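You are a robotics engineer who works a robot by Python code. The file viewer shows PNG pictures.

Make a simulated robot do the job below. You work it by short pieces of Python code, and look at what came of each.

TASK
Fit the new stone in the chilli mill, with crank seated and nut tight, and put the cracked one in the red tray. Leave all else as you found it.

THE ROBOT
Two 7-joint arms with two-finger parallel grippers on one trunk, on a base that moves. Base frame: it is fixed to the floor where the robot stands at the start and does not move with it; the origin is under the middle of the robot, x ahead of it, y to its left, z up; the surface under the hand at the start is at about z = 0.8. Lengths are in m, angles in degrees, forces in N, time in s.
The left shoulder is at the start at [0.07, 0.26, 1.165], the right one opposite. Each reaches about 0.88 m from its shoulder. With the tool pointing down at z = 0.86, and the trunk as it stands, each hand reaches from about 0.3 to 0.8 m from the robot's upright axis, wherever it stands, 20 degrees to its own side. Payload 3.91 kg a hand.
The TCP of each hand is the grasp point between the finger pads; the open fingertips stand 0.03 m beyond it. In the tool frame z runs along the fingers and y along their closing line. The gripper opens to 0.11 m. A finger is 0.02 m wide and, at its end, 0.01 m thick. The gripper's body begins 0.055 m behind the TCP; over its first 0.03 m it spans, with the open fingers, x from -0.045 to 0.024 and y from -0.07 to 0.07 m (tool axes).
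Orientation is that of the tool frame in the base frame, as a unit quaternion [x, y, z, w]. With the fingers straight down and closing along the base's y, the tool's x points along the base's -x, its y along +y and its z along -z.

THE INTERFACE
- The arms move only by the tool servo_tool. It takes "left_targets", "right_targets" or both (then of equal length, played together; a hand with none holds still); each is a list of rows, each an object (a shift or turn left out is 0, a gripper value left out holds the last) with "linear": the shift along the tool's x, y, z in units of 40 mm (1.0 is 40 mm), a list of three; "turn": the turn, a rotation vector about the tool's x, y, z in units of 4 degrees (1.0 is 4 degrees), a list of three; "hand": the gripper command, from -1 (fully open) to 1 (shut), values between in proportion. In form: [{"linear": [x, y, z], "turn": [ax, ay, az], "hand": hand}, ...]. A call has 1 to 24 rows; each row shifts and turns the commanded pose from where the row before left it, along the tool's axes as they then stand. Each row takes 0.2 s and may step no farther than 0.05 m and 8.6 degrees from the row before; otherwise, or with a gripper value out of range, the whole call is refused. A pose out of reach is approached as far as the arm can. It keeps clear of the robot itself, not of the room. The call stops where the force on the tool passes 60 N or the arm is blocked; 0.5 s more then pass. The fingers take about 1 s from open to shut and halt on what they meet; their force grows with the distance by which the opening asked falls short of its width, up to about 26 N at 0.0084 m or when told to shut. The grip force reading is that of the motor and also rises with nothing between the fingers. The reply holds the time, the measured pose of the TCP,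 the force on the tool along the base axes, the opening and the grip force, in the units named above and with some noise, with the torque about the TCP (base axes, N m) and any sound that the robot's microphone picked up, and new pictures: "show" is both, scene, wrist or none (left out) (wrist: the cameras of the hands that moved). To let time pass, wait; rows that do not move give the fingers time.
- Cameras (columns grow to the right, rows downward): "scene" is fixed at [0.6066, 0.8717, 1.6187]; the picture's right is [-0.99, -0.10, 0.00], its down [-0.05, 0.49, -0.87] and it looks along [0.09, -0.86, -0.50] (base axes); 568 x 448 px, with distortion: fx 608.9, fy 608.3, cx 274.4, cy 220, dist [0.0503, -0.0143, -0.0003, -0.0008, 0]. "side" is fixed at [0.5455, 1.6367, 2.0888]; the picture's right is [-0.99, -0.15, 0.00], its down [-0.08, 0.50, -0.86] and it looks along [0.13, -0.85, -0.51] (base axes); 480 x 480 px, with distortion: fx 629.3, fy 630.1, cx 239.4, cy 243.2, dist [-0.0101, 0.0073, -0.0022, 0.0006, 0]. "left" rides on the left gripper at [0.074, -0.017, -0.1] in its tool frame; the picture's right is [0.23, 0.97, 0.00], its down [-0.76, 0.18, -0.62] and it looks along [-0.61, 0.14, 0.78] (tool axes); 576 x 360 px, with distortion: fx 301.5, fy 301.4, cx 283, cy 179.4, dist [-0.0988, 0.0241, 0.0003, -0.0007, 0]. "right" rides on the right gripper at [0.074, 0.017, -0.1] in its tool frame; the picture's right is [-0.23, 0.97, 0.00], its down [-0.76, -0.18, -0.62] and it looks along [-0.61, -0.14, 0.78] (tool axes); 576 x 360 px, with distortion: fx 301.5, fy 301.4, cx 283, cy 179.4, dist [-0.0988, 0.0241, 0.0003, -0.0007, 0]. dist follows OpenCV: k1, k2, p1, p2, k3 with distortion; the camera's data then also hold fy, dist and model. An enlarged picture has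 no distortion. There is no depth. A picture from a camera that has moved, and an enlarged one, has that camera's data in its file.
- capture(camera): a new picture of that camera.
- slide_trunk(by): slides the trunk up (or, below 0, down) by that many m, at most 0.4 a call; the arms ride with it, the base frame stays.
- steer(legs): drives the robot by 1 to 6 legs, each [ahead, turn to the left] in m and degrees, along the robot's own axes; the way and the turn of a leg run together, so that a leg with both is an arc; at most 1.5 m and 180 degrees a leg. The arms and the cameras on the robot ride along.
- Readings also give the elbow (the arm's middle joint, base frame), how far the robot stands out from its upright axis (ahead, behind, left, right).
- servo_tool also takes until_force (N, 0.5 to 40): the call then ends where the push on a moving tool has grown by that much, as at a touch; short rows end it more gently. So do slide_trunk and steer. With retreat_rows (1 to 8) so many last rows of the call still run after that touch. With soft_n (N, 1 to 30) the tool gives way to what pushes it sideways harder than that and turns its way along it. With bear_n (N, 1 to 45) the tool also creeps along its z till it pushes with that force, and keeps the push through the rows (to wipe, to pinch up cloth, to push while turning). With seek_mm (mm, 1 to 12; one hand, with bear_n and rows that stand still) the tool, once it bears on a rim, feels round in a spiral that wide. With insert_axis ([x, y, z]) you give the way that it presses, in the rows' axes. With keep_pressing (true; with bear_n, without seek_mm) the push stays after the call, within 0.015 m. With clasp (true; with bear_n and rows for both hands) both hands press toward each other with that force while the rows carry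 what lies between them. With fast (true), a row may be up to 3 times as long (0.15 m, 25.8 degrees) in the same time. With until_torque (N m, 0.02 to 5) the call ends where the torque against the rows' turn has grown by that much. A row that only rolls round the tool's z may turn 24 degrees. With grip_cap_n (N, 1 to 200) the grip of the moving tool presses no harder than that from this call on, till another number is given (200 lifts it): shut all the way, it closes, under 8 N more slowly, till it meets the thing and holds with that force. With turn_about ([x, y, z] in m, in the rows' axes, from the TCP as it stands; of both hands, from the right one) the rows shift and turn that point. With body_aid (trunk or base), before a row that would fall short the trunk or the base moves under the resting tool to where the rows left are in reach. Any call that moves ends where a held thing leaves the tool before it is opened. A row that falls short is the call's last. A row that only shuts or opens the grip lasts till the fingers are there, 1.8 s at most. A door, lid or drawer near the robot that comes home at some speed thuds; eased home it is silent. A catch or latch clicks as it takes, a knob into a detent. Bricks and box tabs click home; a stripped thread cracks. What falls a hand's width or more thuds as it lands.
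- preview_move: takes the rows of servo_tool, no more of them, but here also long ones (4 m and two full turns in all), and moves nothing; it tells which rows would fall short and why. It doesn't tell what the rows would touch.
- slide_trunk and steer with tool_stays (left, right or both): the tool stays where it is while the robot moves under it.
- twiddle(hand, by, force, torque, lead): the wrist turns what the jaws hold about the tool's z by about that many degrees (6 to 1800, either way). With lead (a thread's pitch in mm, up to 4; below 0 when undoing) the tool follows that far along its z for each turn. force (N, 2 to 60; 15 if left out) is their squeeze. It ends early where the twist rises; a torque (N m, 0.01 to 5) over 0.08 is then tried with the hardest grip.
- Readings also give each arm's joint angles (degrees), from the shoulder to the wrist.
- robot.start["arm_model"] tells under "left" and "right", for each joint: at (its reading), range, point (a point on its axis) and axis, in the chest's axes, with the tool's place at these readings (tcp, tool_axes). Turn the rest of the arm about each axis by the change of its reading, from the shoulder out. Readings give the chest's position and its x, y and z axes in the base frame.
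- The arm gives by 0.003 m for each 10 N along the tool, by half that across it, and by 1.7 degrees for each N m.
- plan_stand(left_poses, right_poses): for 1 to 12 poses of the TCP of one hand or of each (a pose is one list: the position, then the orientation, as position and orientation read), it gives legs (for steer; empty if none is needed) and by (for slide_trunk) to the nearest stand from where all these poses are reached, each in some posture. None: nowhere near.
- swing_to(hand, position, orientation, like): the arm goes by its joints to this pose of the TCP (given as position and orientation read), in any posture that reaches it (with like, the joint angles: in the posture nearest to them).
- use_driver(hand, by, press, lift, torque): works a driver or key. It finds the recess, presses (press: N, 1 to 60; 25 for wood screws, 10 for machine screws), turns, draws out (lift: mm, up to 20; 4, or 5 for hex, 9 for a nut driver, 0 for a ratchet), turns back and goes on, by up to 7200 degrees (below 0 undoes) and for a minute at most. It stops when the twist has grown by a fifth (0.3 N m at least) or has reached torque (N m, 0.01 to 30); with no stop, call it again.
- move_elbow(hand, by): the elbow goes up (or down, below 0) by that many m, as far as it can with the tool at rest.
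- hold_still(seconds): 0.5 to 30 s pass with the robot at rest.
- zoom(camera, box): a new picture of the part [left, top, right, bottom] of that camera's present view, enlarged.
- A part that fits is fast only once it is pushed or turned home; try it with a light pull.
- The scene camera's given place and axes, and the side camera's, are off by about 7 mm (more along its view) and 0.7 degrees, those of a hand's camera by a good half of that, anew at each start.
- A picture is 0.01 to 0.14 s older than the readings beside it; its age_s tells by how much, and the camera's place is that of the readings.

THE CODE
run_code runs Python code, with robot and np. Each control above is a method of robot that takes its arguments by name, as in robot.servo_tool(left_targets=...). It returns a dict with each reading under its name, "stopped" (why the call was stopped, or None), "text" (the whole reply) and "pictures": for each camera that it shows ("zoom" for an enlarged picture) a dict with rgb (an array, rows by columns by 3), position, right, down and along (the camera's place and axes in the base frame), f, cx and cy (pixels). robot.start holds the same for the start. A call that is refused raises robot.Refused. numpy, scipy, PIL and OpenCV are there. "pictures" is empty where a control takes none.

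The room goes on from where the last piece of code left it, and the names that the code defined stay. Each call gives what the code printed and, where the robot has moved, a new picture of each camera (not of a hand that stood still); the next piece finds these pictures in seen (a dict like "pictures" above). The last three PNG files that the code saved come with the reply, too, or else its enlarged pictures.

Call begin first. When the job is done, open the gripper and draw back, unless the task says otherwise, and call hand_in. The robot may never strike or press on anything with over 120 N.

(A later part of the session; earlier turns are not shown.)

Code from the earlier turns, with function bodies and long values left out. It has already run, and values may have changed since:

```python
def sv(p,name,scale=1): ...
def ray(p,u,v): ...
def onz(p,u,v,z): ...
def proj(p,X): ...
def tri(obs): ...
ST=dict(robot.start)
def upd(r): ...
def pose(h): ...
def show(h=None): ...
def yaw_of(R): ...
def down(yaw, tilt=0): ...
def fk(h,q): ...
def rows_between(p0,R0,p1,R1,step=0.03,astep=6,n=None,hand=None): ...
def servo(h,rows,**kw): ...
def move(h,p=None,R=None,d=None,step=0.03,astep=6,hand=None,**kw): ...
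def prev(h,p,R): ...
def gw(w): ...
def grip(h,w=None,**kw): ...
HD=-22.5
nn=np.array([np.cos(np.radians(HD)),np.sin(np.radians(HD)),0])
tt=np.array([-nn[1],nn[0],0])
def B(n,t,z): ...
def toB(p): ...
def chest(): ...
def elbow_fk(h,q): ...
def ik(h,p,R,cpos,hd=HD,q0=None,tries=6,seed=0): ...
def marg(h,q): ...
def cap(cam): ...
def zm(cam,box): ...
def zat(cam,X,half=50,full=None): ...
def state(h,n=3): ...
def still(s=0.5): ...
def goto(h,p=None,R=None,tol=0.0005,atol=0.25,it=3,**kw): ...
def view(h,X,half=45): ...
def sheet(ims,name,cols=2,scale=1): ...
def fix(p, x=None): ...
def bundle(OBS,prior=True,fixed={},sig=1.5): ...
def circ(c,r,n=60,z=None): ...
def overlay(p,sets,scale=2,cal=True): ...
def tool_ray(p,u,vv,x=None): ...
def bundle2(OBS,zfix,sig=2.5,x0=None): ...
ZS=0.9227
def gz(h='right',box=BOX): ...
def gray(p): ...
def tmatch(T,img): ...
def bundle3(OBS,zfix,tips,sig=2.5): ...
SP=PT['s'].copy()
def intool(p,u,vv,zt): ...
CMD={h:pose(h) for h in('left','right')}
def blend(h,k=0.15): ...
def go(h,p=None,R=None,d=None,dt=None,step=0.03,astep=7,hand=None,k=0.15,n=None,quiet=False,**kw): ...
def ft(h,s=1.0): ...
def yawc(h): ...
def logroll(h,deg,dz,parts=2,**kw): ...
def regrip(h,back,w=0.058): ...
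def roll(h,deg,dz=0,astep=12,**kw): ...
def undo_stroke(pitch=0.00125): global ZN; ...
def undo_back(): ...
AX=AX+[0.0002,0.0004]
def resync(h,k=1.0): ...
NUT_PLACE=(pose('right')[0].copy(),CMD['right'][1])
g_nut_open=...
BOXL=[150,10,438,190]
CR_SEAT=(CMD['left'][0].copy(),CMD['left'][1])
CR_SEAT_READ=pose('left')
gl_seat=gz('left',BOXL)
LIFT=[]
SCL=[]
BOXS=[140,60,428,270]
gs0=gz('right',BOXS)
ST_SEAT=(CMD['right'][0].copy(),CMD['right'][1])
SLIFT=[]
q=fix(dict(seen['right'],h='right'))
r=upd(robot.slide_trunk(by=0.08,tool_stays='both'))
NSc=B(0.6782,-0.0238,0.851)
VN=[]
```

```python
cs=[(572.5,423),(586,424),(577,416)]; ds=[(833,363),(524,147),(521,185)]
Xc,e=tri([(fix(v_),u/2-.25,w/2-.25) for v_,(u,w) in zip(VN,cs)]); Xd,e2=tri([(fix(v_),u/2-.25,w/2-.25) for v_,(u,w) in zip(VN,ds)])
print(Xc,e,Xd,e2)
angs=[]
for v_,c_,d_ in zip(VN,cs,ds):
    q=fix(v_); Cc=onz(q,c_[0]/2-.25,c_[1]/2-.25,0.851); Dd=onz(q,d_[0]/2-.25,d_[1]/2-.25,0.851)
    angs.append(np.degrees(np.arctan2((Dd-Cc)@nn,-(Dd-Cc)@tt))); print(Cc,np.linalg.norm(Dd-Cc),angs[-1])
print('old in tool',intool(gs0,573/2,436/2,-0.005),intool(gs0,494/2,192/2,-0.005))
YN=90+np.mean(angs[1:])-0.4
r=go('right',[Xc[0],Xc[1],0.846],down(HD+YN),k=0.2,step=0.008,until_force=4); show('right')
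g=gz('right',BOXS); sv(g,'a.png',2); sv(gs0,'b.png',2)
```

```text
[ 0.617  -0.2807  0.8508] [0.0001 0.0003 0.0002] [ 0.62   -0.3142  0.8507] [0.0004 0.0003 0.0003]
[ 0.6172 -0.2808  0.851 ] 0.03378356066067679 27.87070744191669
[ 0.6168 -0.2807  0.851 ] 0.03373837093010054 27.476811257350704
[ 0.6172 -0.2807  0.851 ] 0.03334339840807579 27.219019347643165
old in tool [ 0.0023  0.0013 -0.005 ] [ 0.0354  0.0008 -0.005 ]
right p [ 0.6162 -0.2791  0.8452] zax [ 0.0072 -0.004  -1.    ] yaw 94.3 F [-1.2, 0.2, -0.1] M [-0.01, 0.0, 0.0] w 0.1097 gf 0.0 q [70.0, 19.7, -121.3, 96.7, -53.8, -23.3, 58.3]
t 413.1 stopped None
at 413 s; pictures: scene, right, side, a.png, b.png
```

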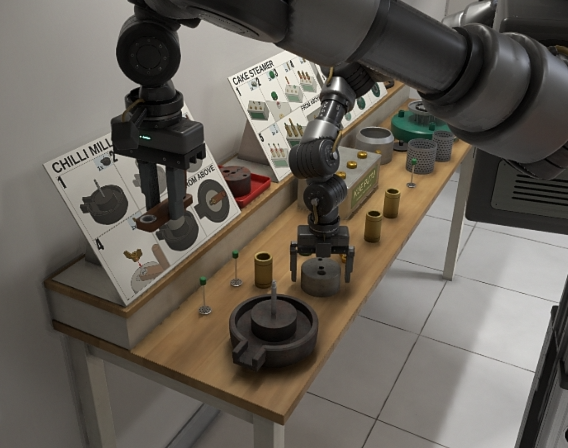

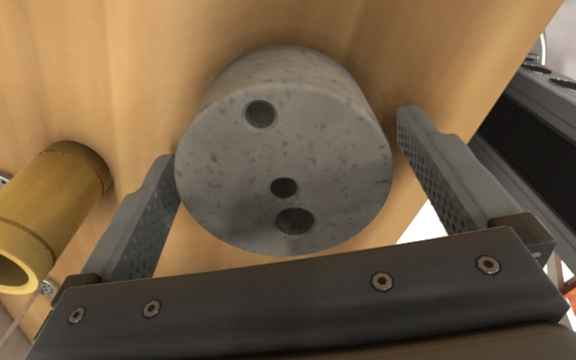

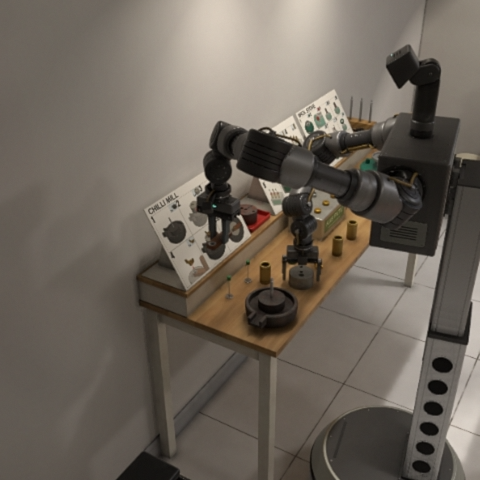

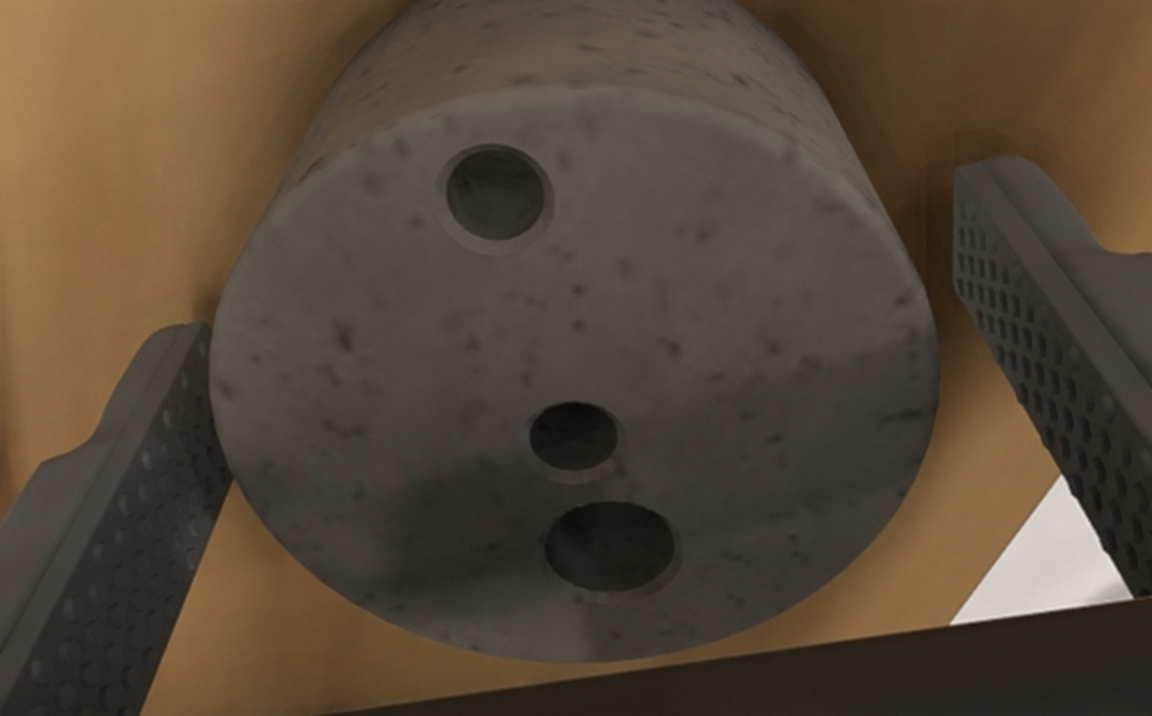

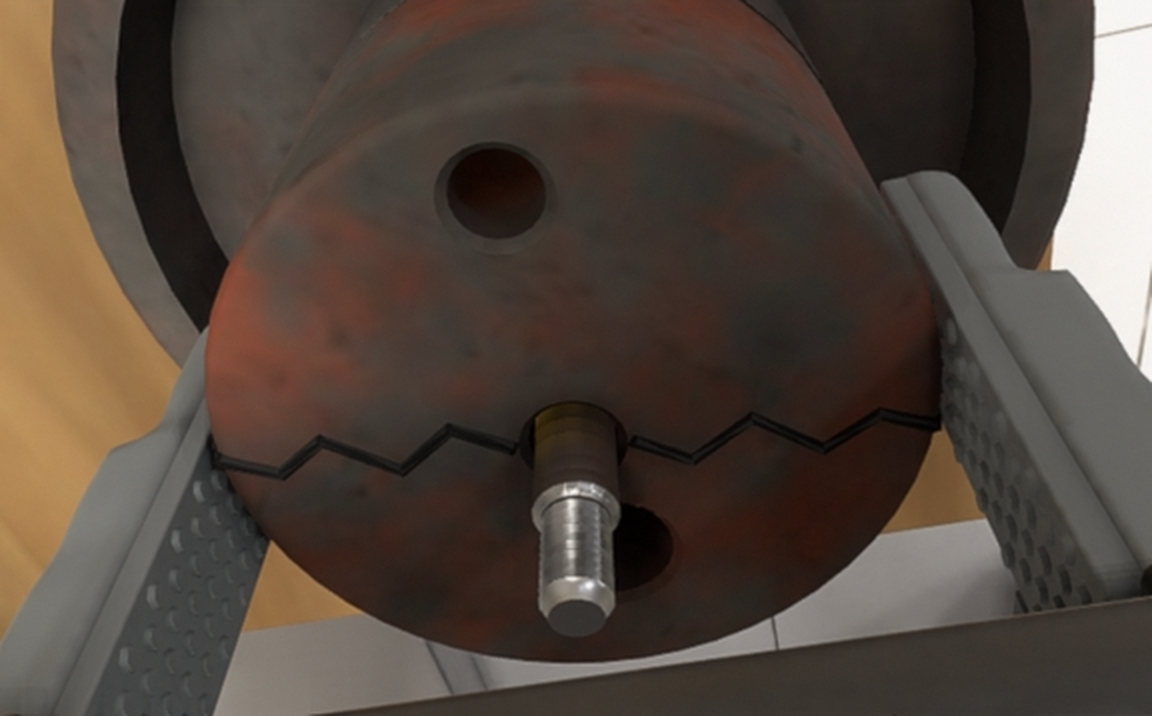

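```python
grip('right',0.094); grip('right',None,grip_cap_n=10); grip('right',None,grip_cap_n=200); print(ft('right'),ST['right_grip_width'])
go('right',d=[0,0,0.012],step=0.003); print(ft('right'))
gn0=gz('right',BOXS)
if ST['right_ft_force'][2]<-6:
    go('right',[Xc[0],Xc[1],1.035],step=0.02,k=0.2)
    go('right',ST_SEAT[0]+[0,0,0.115],ST_SEAT[1],step=0.02,astep=4,k=0.25)
    go('right',ST_SEAT[0]+[0,0,0.097],ST_SEAT[1],step=0.006,k=0.25,until_force=4); show('right')
    gn1=gz('right',BOXS); sc=zm('scene',[235,240,315,340])
    sheet([SLIFT[-1][3],sc],'a.png',scale=1.3); sheet([SLIFT[-1][2],gn1,gn0],'b.png')
```

```text
(array([-0.2, -0.7,  0.8]), array([ 0.01, -0.35,  0.06])) 0.0899
(array([ 0. , -0.1, -6.8]), array([ 0.02, -0.01, -0.02]))
right p [ 0.7032 -0.0777  1.0152] zax [-0.0005  0.0044 -1.    ] yaw 67.2 F [-0.7, -0.6, -8.5] M [0.04, 0.01, 0.01] w 0.0899 gf 25.8 q [86.9, -9.2, -111.8, 85.4, -68.4, -1.4, 105.3]
t 429.1 stopped None
at 429 s; pictures: scene, right, side, a.png, b.png
```

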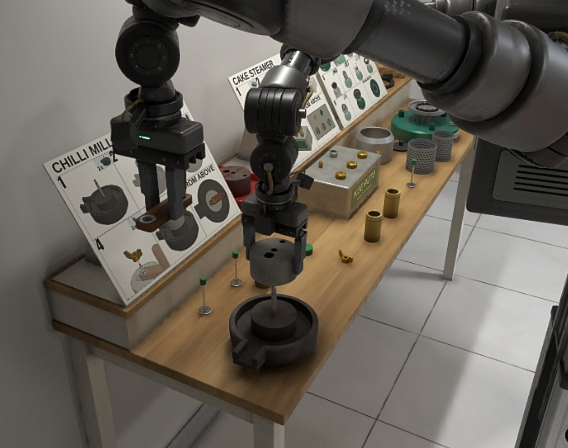

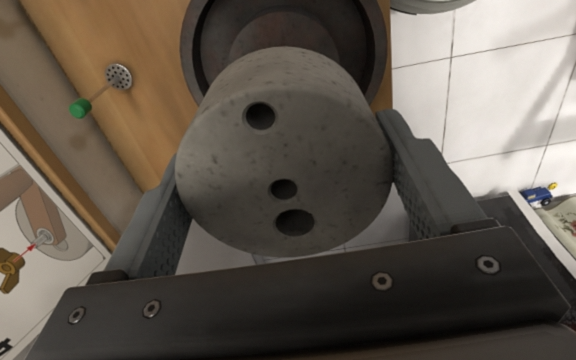

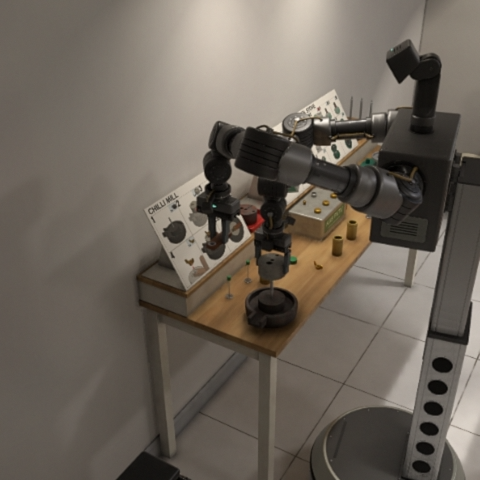

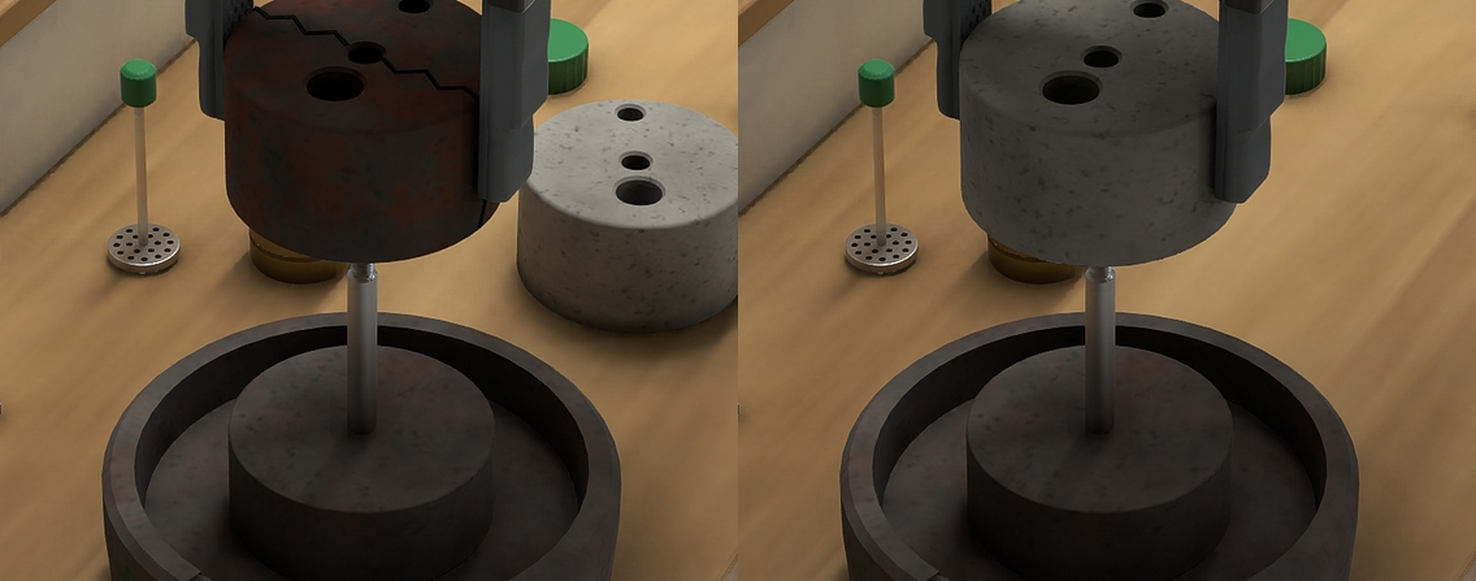

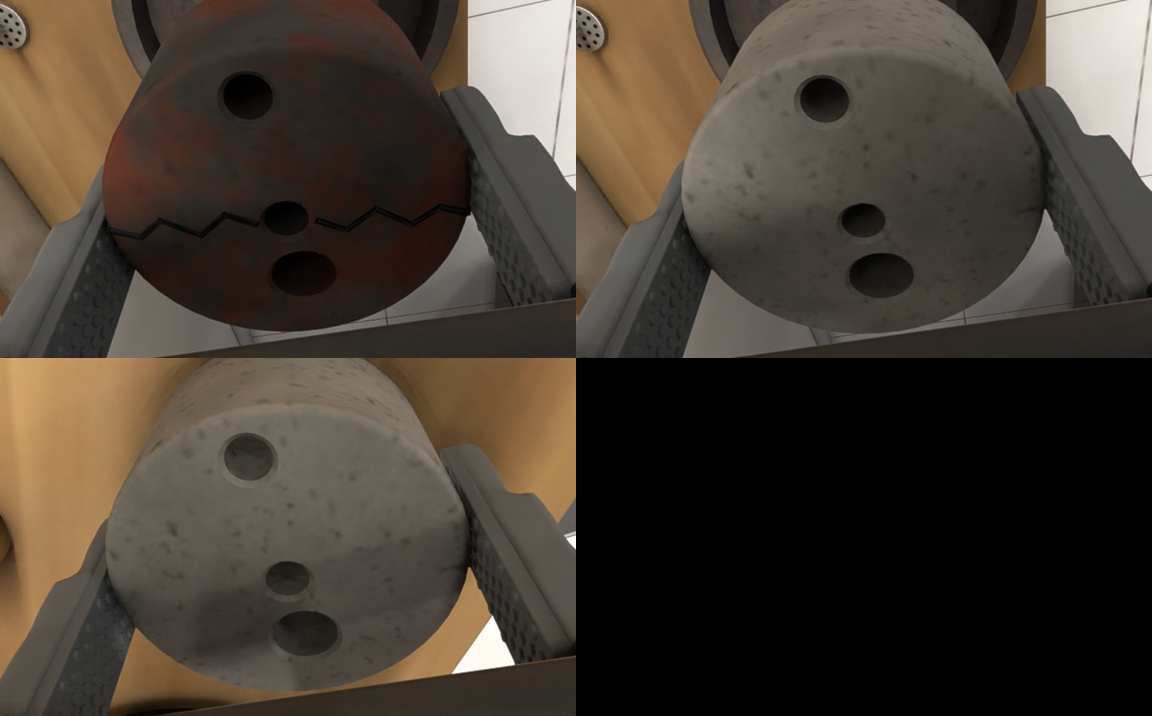

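```python
go('right',d=[-0.0008,-0.0008,0],k=0)
for dz in(0.014,0.012,0.012,0.02,0.02,0.012):
    r=go('right',d=[0,0,-dz],step=0.0015,k=0,until_force=5)
    F,M=ft('right',.5); print(round(CMD['right'][0][2]-ST_SEAT[0][2],4),F,M,pose('right')[0])
    if r['stopped']: break
    if np.hypot(F[0],F[1])>1.8: go('right',d=[F[0]*0.00015,F[1]*0.00015,0],k=0)
sv(zm('scene',[230,255,320,365]),'a.png',1.5); sv(gz('right',BOXS),'b.png',1.5)
```

```text
0.0831 [ 0.2  0.  -7.3] [0.02 0.01 0.02] [ 0.703  -0.0783  1.0018]
0.0711 [ 0.7  0.5 -8.3] [-0.01 -0.01  0.01] [ 0.7023 -0.0777  0.9886]
0.0591 [ 0.6  0.5 -7.2] [ 0.02 -0.04  0.01] [ 0.7024 -0.0784  0.9776]
0.0391 [ 1.4  1.6 -6.9] [ 0.01 -0.03  0.  ] [ 0.7023 -0.0775  0.9592]
0.0191 [ 2.6  0.6 -8. ] [ 0.02 -0.01  0.01] [ 0.7033 -0.0775  0.9387]
0.0071 [-1.1 -0.4 -7.9] [ 0.02 -0.03  0.  ] [ 0.7038 -0.0776  0.9263]
at 452 s; pictures: scene, right, side, a.png, b.png
```

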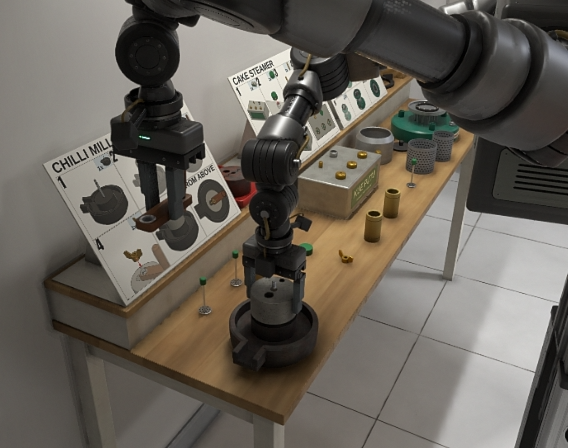

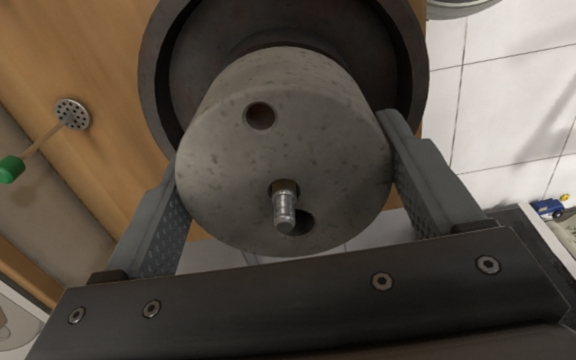

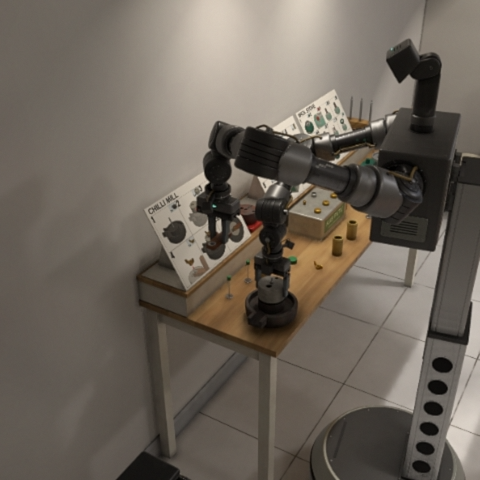

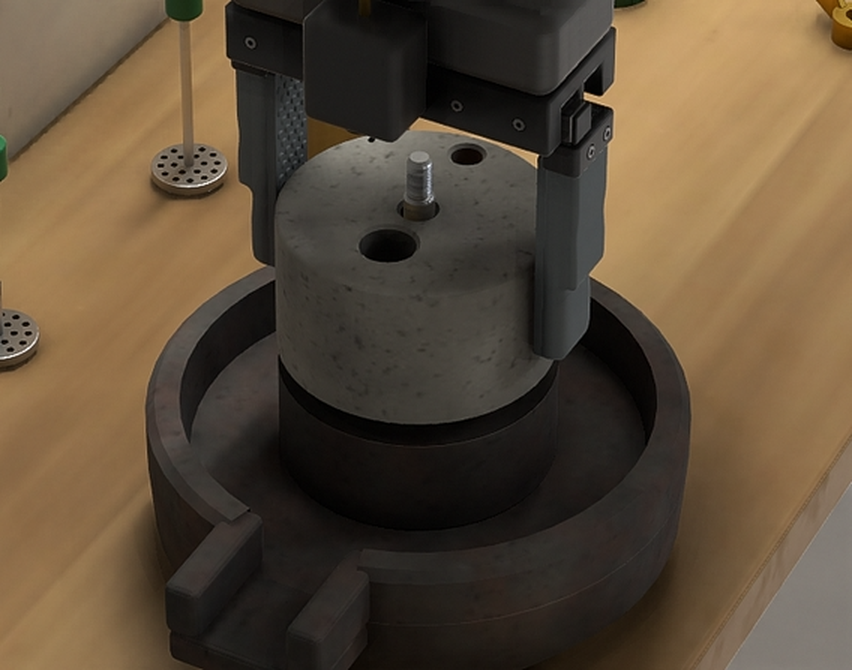

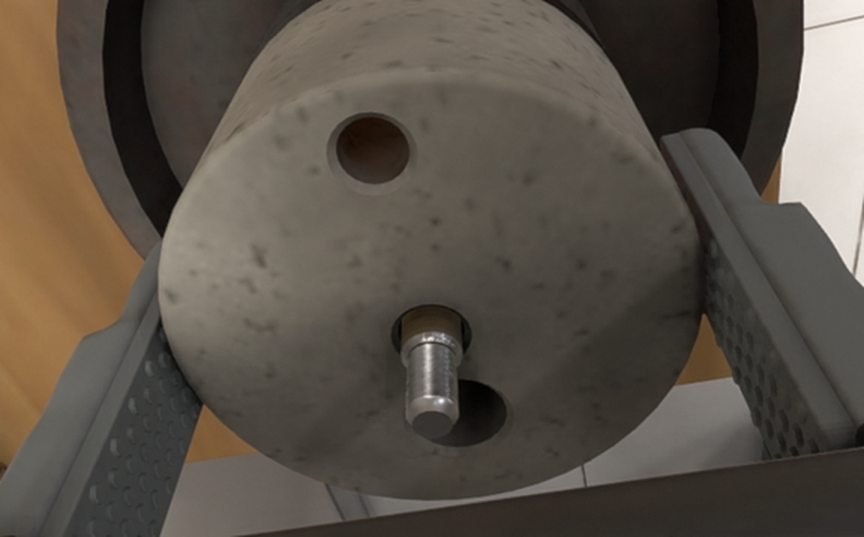

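```python
r=go('right',d=[0,0,-0.014],step=0.001,k=0,until_force=7); print(ft('right'),pose('right')[0])
go('right',d=[0,0,-0.002],step=0.001,k=0); print(ft('right'),pose('right')[0])
if pose('right')[0][2]<0.9205:
    grip('right',0.11); blend('right',0.6); gsn=gz('right',BOXS)
    go('right',[AX[0],AX[1],0.965],down(HD+90),k=0.3,step=0.01,until_force=4)
    vn2=view('right',[*AX,ZS],100); sv(vn2,'b.png',2)
    go('right',[AX[0],AX[1],1.02],down(HD+90),k=0.3)
    vn=view('right',[*AX,ZS],60); sv(vn,'a.png',2)
sv(zm('scene',[230,255,320,365]),'c.png',1.5)
```

```text
STOP stopped in row 12 (right hand): the force on the tool changed by as much as was asked; the commanded pose now lies on the row's line, as far along as the tool got []
(array([-0.6,  0.1, -6.3]), array([0.04, 0.02, 0.  ])) [ 0.7039 -0.0764  0.9183]
(array([ 0.4,  0.5, -2.6]), array([-0.1 , -0.11,  0.05])) [ 0.7036 -0.0763  0.9183]
at 465 s; pictures: scene, right, side, b.png, a.png, c.png
```

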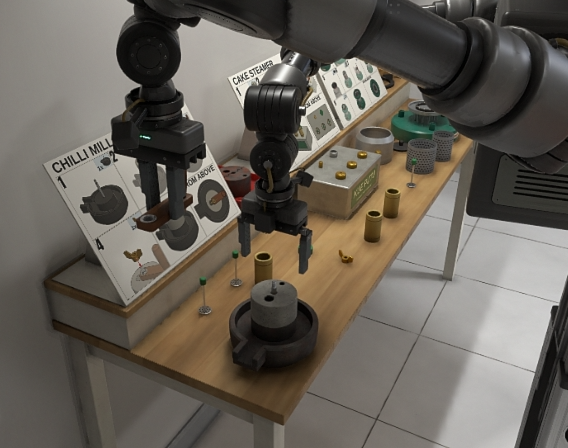

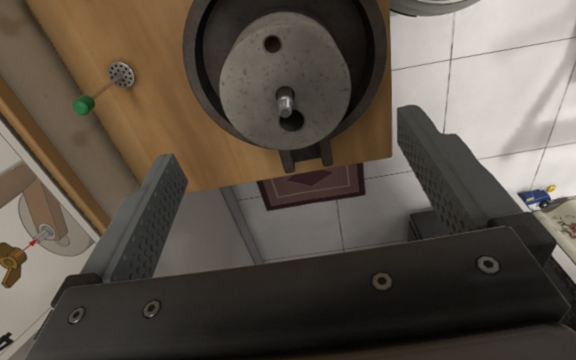

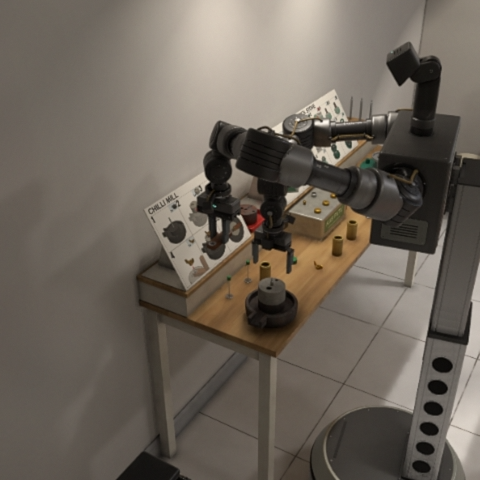

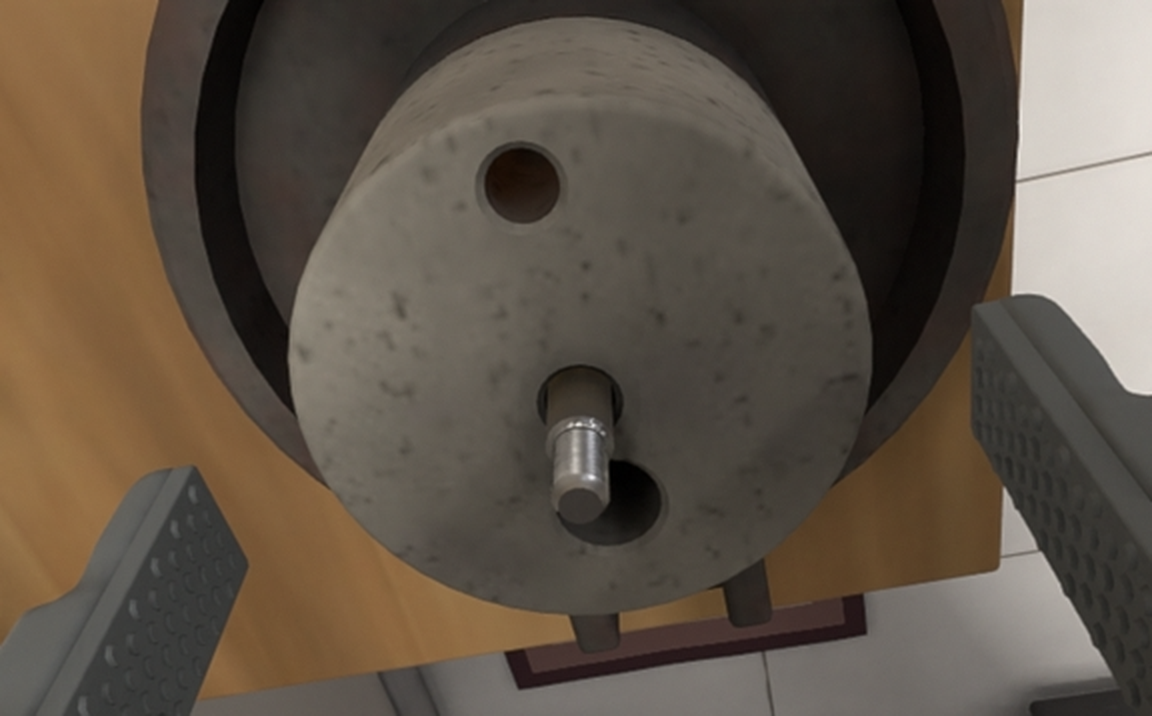

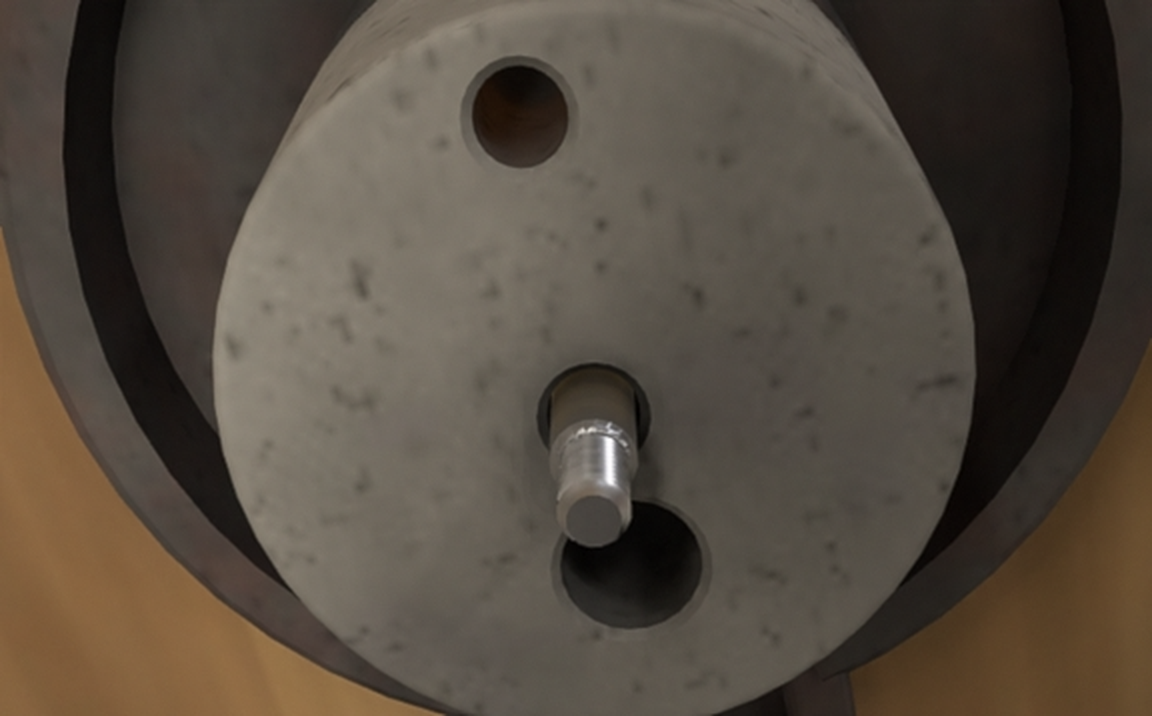

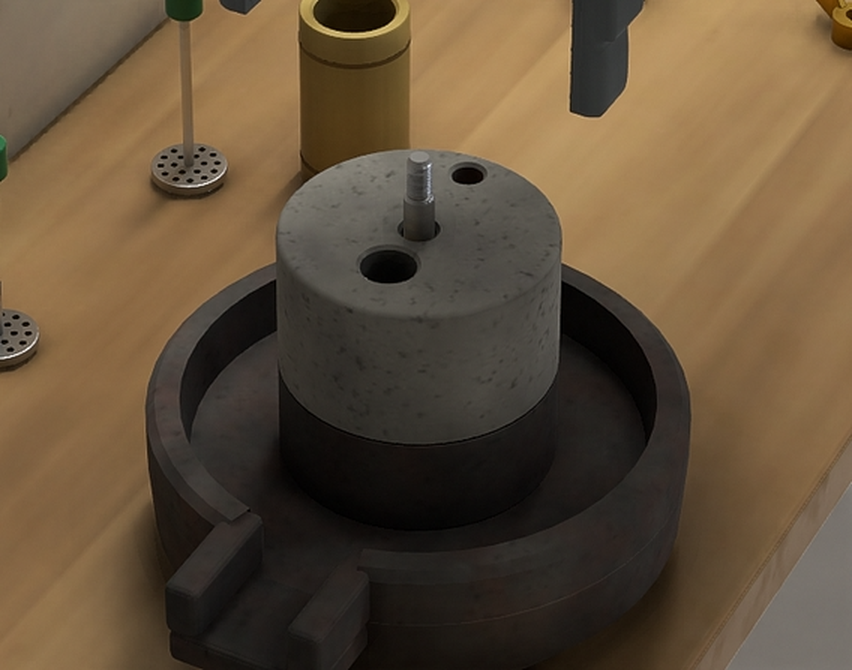

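```python
for vv,c_,d_,s_ in[(vn,(594,416),(520,112),(594,520)),(vn2,(580,403),(521,183),(580,505))]:
    q=fix(vv); Cc=onz(q,c_[0]/2,c_[1]/2,ZS); Dd=onz(q,d_[0]/2,d_[1]/2,ZS); Ss=onz(q,s_[0]/2,s_[1]/2,SP[2])
    print(toB(Cc),toB(Dd),toB(Ss),'r',np.linalg.norm(Dd-Cc),np.linalg.norm((Dd-Ss)[:2]),'ang',np.degrees(np.arctan2((Dd-Ss)@nn,-(Dd-Ss)@tt)))
go('right',B(0.68,0.05,1.08),down(HD+110),hand=gw(0.04))
go('right',B(0.66,-0.17,1.10),down(HD+180))
go('left',B(0.69,0.25,1.12),CR_SEAT[1],k=0.3,step=0.025)
go('left',CR_SEAT[0]+[0,0,0.09],CR_SEAT[1],k=0.3,step=0.02)
go('left',CR_SEAT[0]+[0,0,0.045],CR_SEAT[1],k=0.3,step=0.008,until_force=3); show('left')
g45=gz('left',[220,0,400,112]); s45=zm('scene',[245,235,310,310])
sheet([LIFT[4][1],g45,SCL[4],s45],'a.png')
```

```text
[0.6774 0.198  0.9227] [0.6777 0.1638 0.9227] [0.6774 0.1983 0.9496] r 0.03419529013698958 0.03455308157699981 ang 0.4559445640028374
[0.6786 0.1976 0.9227] [0.6788 0.1633 0.9227] [0.6784 0.1978 0.9496] r 0.034212931309933296 0.034436686891488114 ang 0.6679710795902092
left p [ 0.6893 -0.1091  0.9983] zax [-0.0017 -0.0011 -1.    ] yaw -111.4 F [-0.7, -0.8, 0.1] M [-0.01, 0.0, 0.0] w 0.0273 gf 24.4 q [90.6, -2.6, -119.8, 96.4, -60.3, -2.6, 89.0]
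t 478.5 stopped None
at 478 s; pictures: scene, right, left, side, a.png
```

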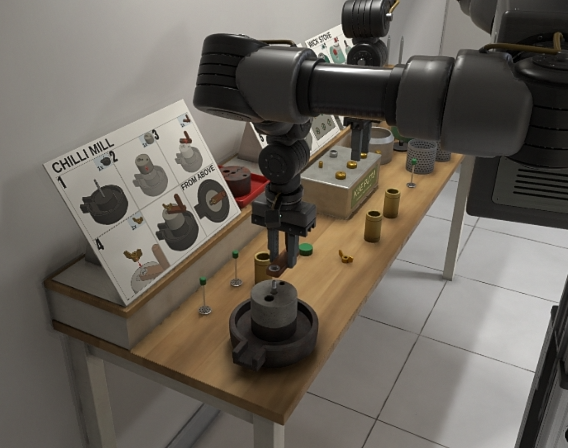

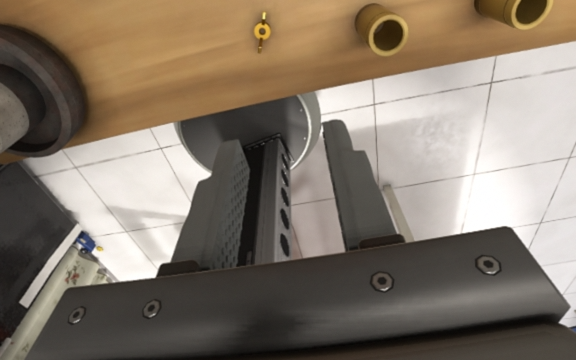

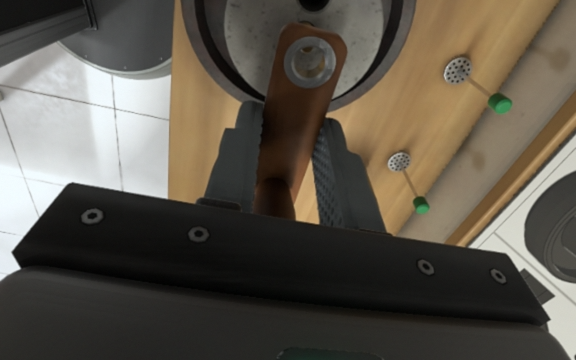

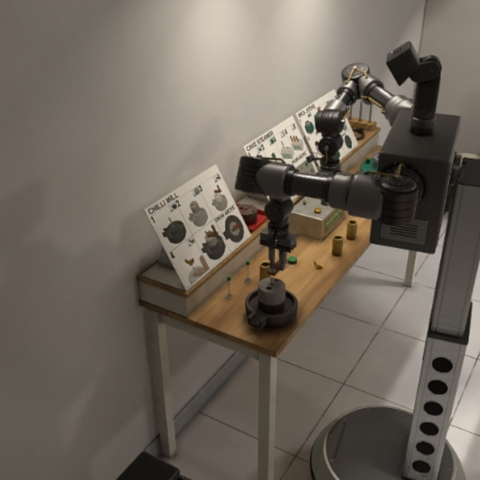

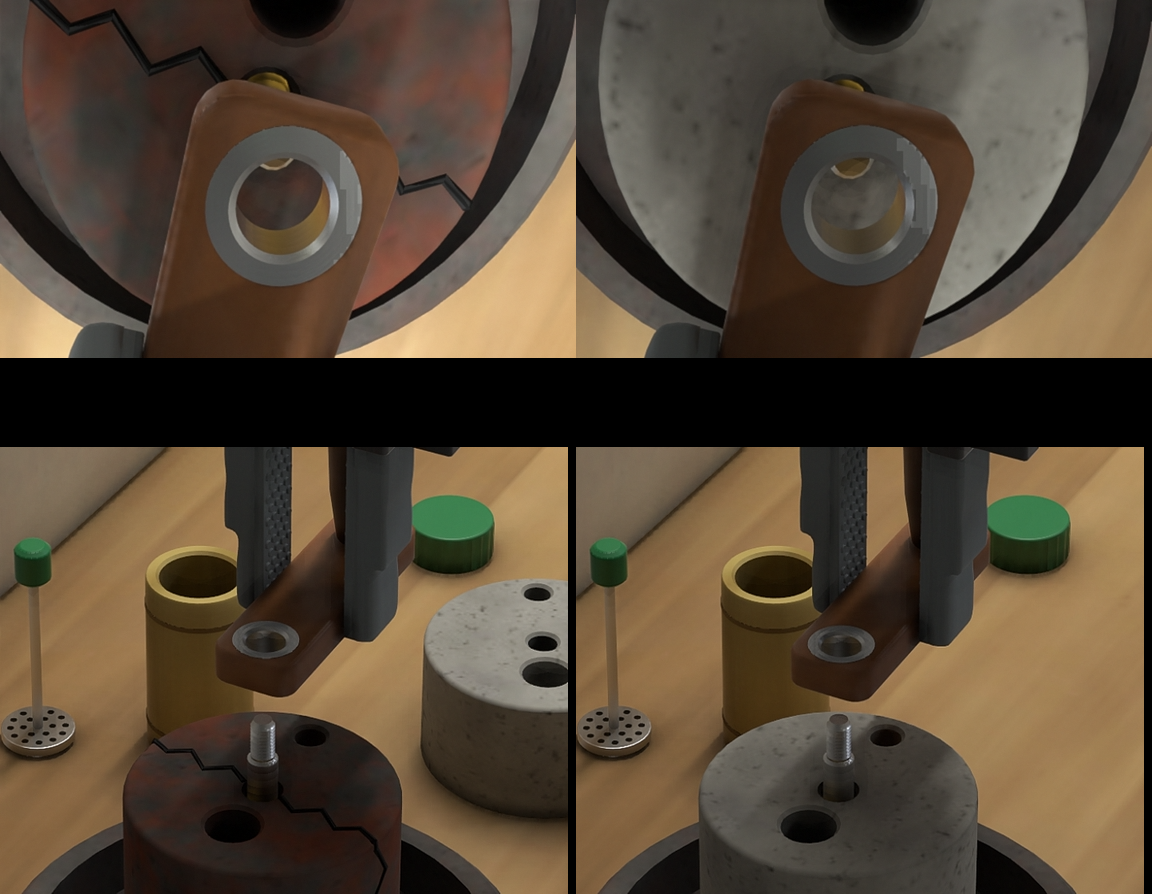

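```python
go('left',d=-0.0007*tt,k=0)
ims=[]
for i,dz in zip((3,2,1,0),(0.013,0.012,0.010,0.005)):
    r=go('left',d=[0,0,-dz],step=0.001,k=0,until_force=3)
    F,M=ft('left',.5); print(round(CMD['left'][0][2]-CR_SEAT[0][2],4),F,M,pose('left')[0])
    ims+= [LIFT[i][1],gz('left',[220,0,400,112])]
    if r['stopped']: break
sheet(ims,'a.png',scale=0.85); sv(zm('scene',[245,235,310,310]),'b.png',1.5)
```

```text
0.0318 [ 1.   0.5 -0.3] [ 0.02 -0.01 -0.03] [ 0.6888 -0.1108  0.987 ]
0.0198 [-0.6 -0.1 -0.5] [ 0.01  0.   -0.01] [ 0.6899 -0.1102  0.9719]
0.0098 [-0.5 -0.3 -0.6] [0.02 0.   0.02] [ 0.6898 -0.1103  0.9634]
0.0048 [-0.7 -0.1 -0.1] [ 0.   -0.01 -0.03] [ 0.6905 -0.1099  0.9582]
at 492 s; pictures: scene, left, side, a.png, b.png
```

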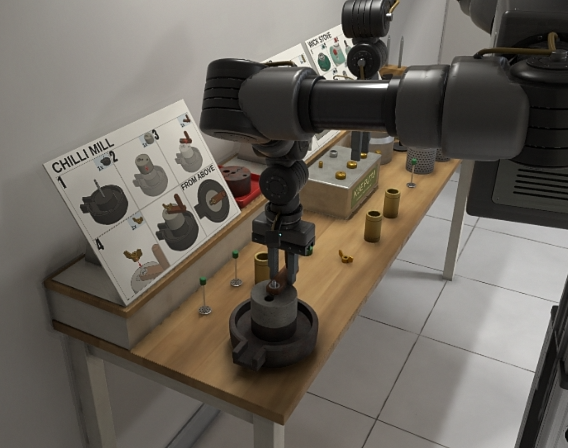

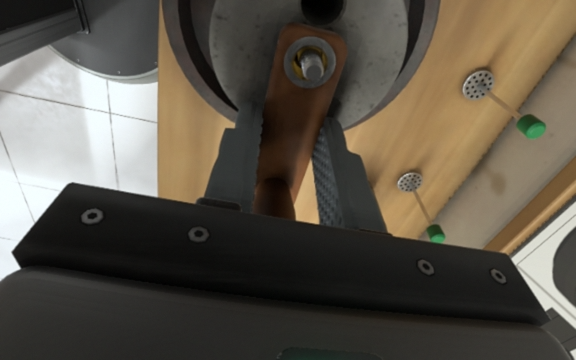

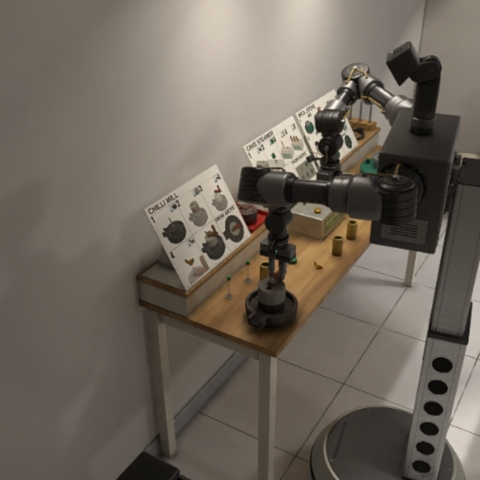

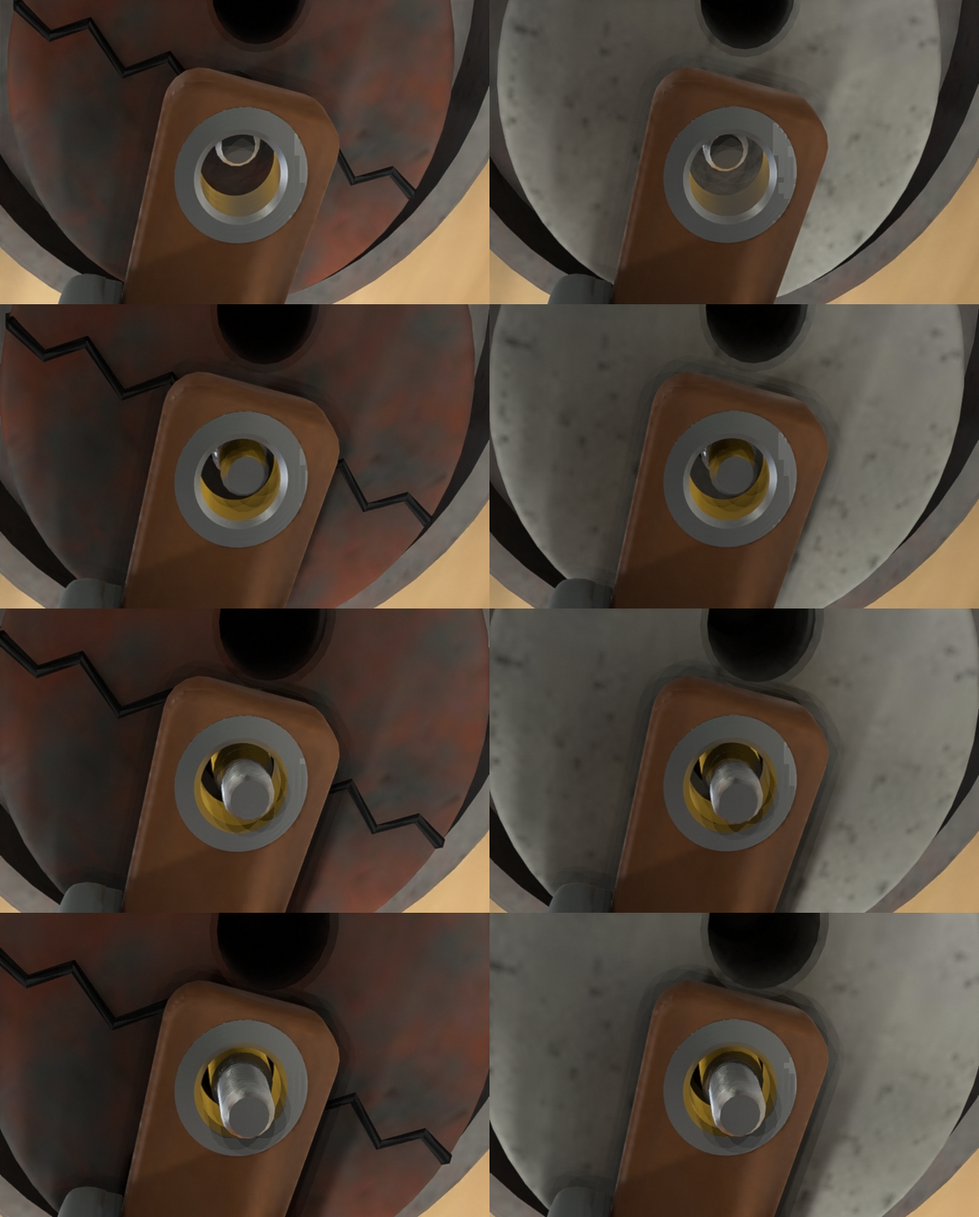

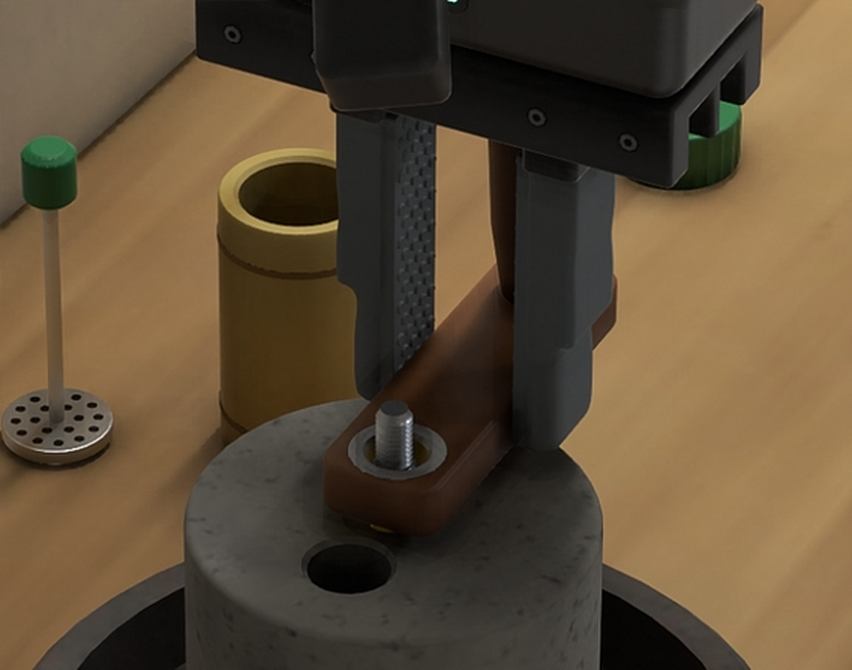

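```python
r=go('left',d=[0,0,-0.009],step=0.0008,k=0,until_force=4); print(ft('left'),pose('left')[0],CR_SEAT_READ[0])
g=gz('left',BOXL); sheet([gl_seat,g],'a.png',scale=1.3); sv(zm('scene',[245,235,310,310]),'b.png',1.5)
```

```text
STOP stopped in row 11 (left hand): the force on the tool changed by as much as was asked; the commanded pose now lies on the row's line, as far along as the tool got []
(array([-0.5, -1.3, -0.1]), array([-0.03,  0.  ,  0.  ])) [ 0.6899 -0.1085  0.9538] [ 0.6896 -0.1106  0.9534]
at 497 s; pictures: scene, left, side, a.png, b.png
```

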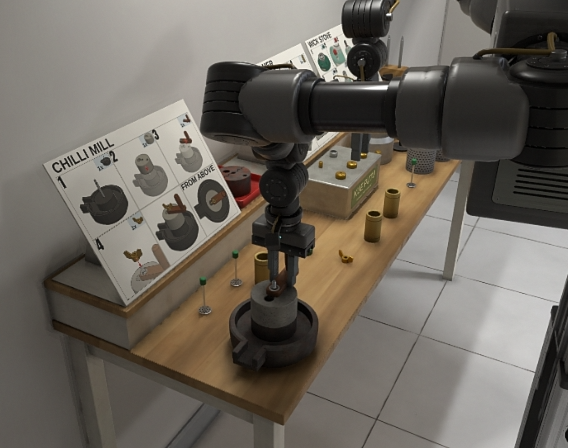

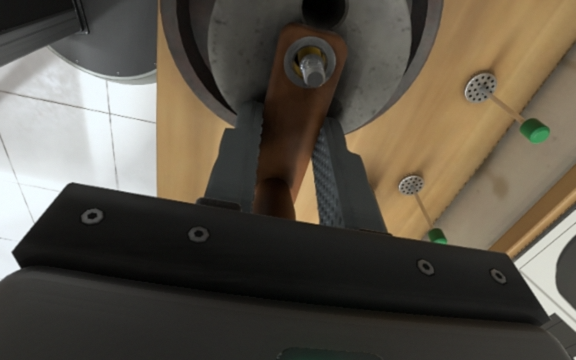

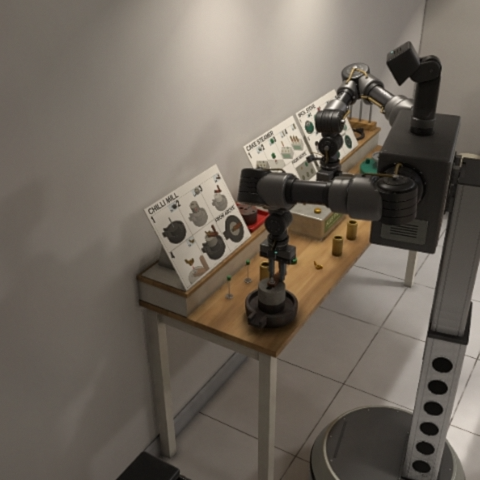

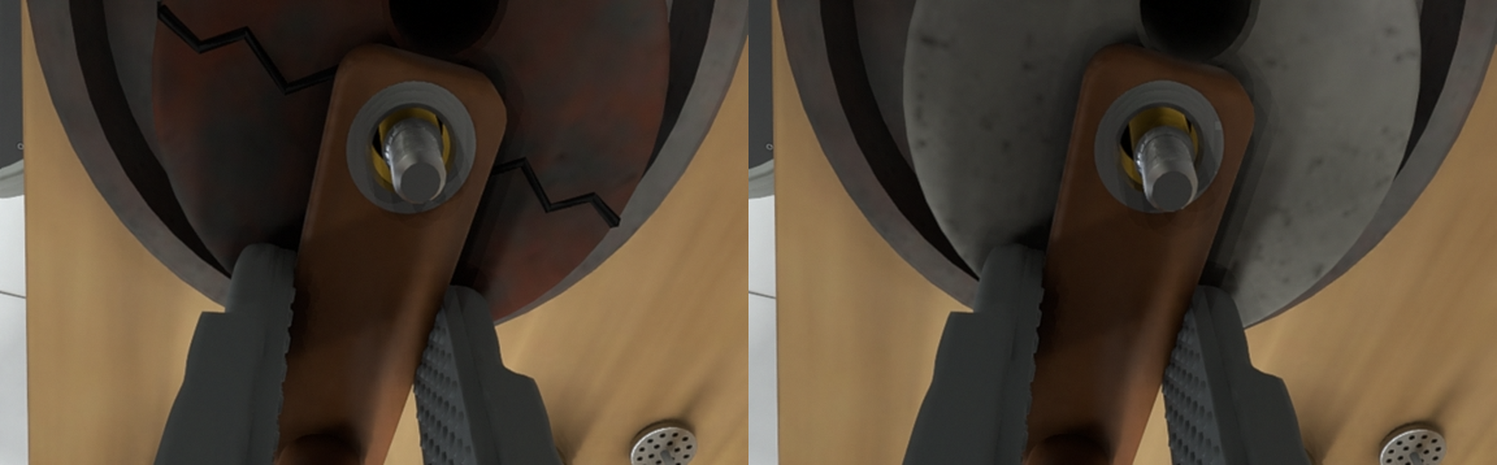

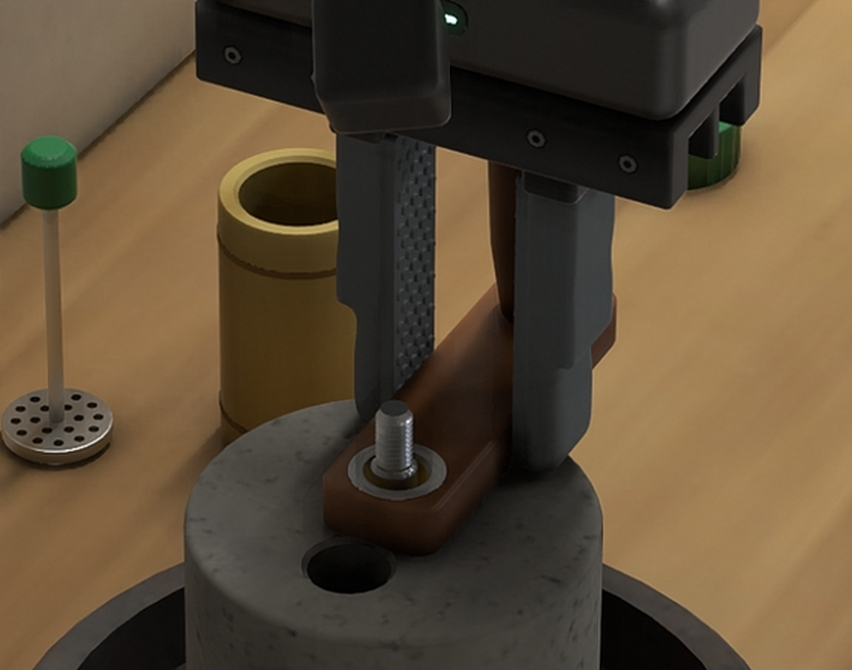

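```python
go('left',d=-0.0007*tt+0.0002*nn,k=0); print(ft('left'))
grip('left',0.036); grip('left',0.05); blend('left',0.5)
go('left',d=[0,0,0.03],step=0.006,until_force=3)
gl2=gz('left',BOXL)
go('left',d=[0,0,0.10]); go('left',B(0.70,0.47,1.25),CR_SEAT[1]); show('left')
sv(zm('scene',[240,235,315,310]),'b.png',1.5)
pN=NUT_PLACE[0]
go('right',[0.5589,-0.388,0.95],down(HD+165),k=0.3,hand=gw(0.04))
go('right',[0.5589,-0.388,0.875],down(HD+165),k=0.3,step=0.015)
go('right',[0.5589,-0.388,0.842],down(HD+165),k=0.3,step=0.006,until_force=3); show('right')
g=gz(); sheet([g,g_nut_open],'a.png',scale=1.3)
```

```text
(array([0.2, 1.8, 1.1]), array([ 0.02, -0.01, -0.01]))
left p [0.8267 0.1658 1.2481] zax [ 0.0005  0.0028 -1.    ] yaw -111.6 F [-0.4, 0.1, -0.1] M [0.0, 0.02, -0.03] w 0.0502 gf 0.1 q [124.7, 37.7, -122.8, 105.5, -73.1, 23.1, 54.1]
t 507.5 stopped None
right p [ 0.5589 -0.3886  0.8414] zax [-0.0019  0.0006 -1.    ] yaw 142.3 F [-0.7, 0.3, -0.5] M [0.03, 0.0, 0.0] w 0.0399 gf 0.0 q [68.4, 37.8, -123.8, 103.3, -46.3, -26.4, -4.4]
t 514.1 stopped None
at 514 s; pictures: scene, right, left, side, b.png, a.png
```

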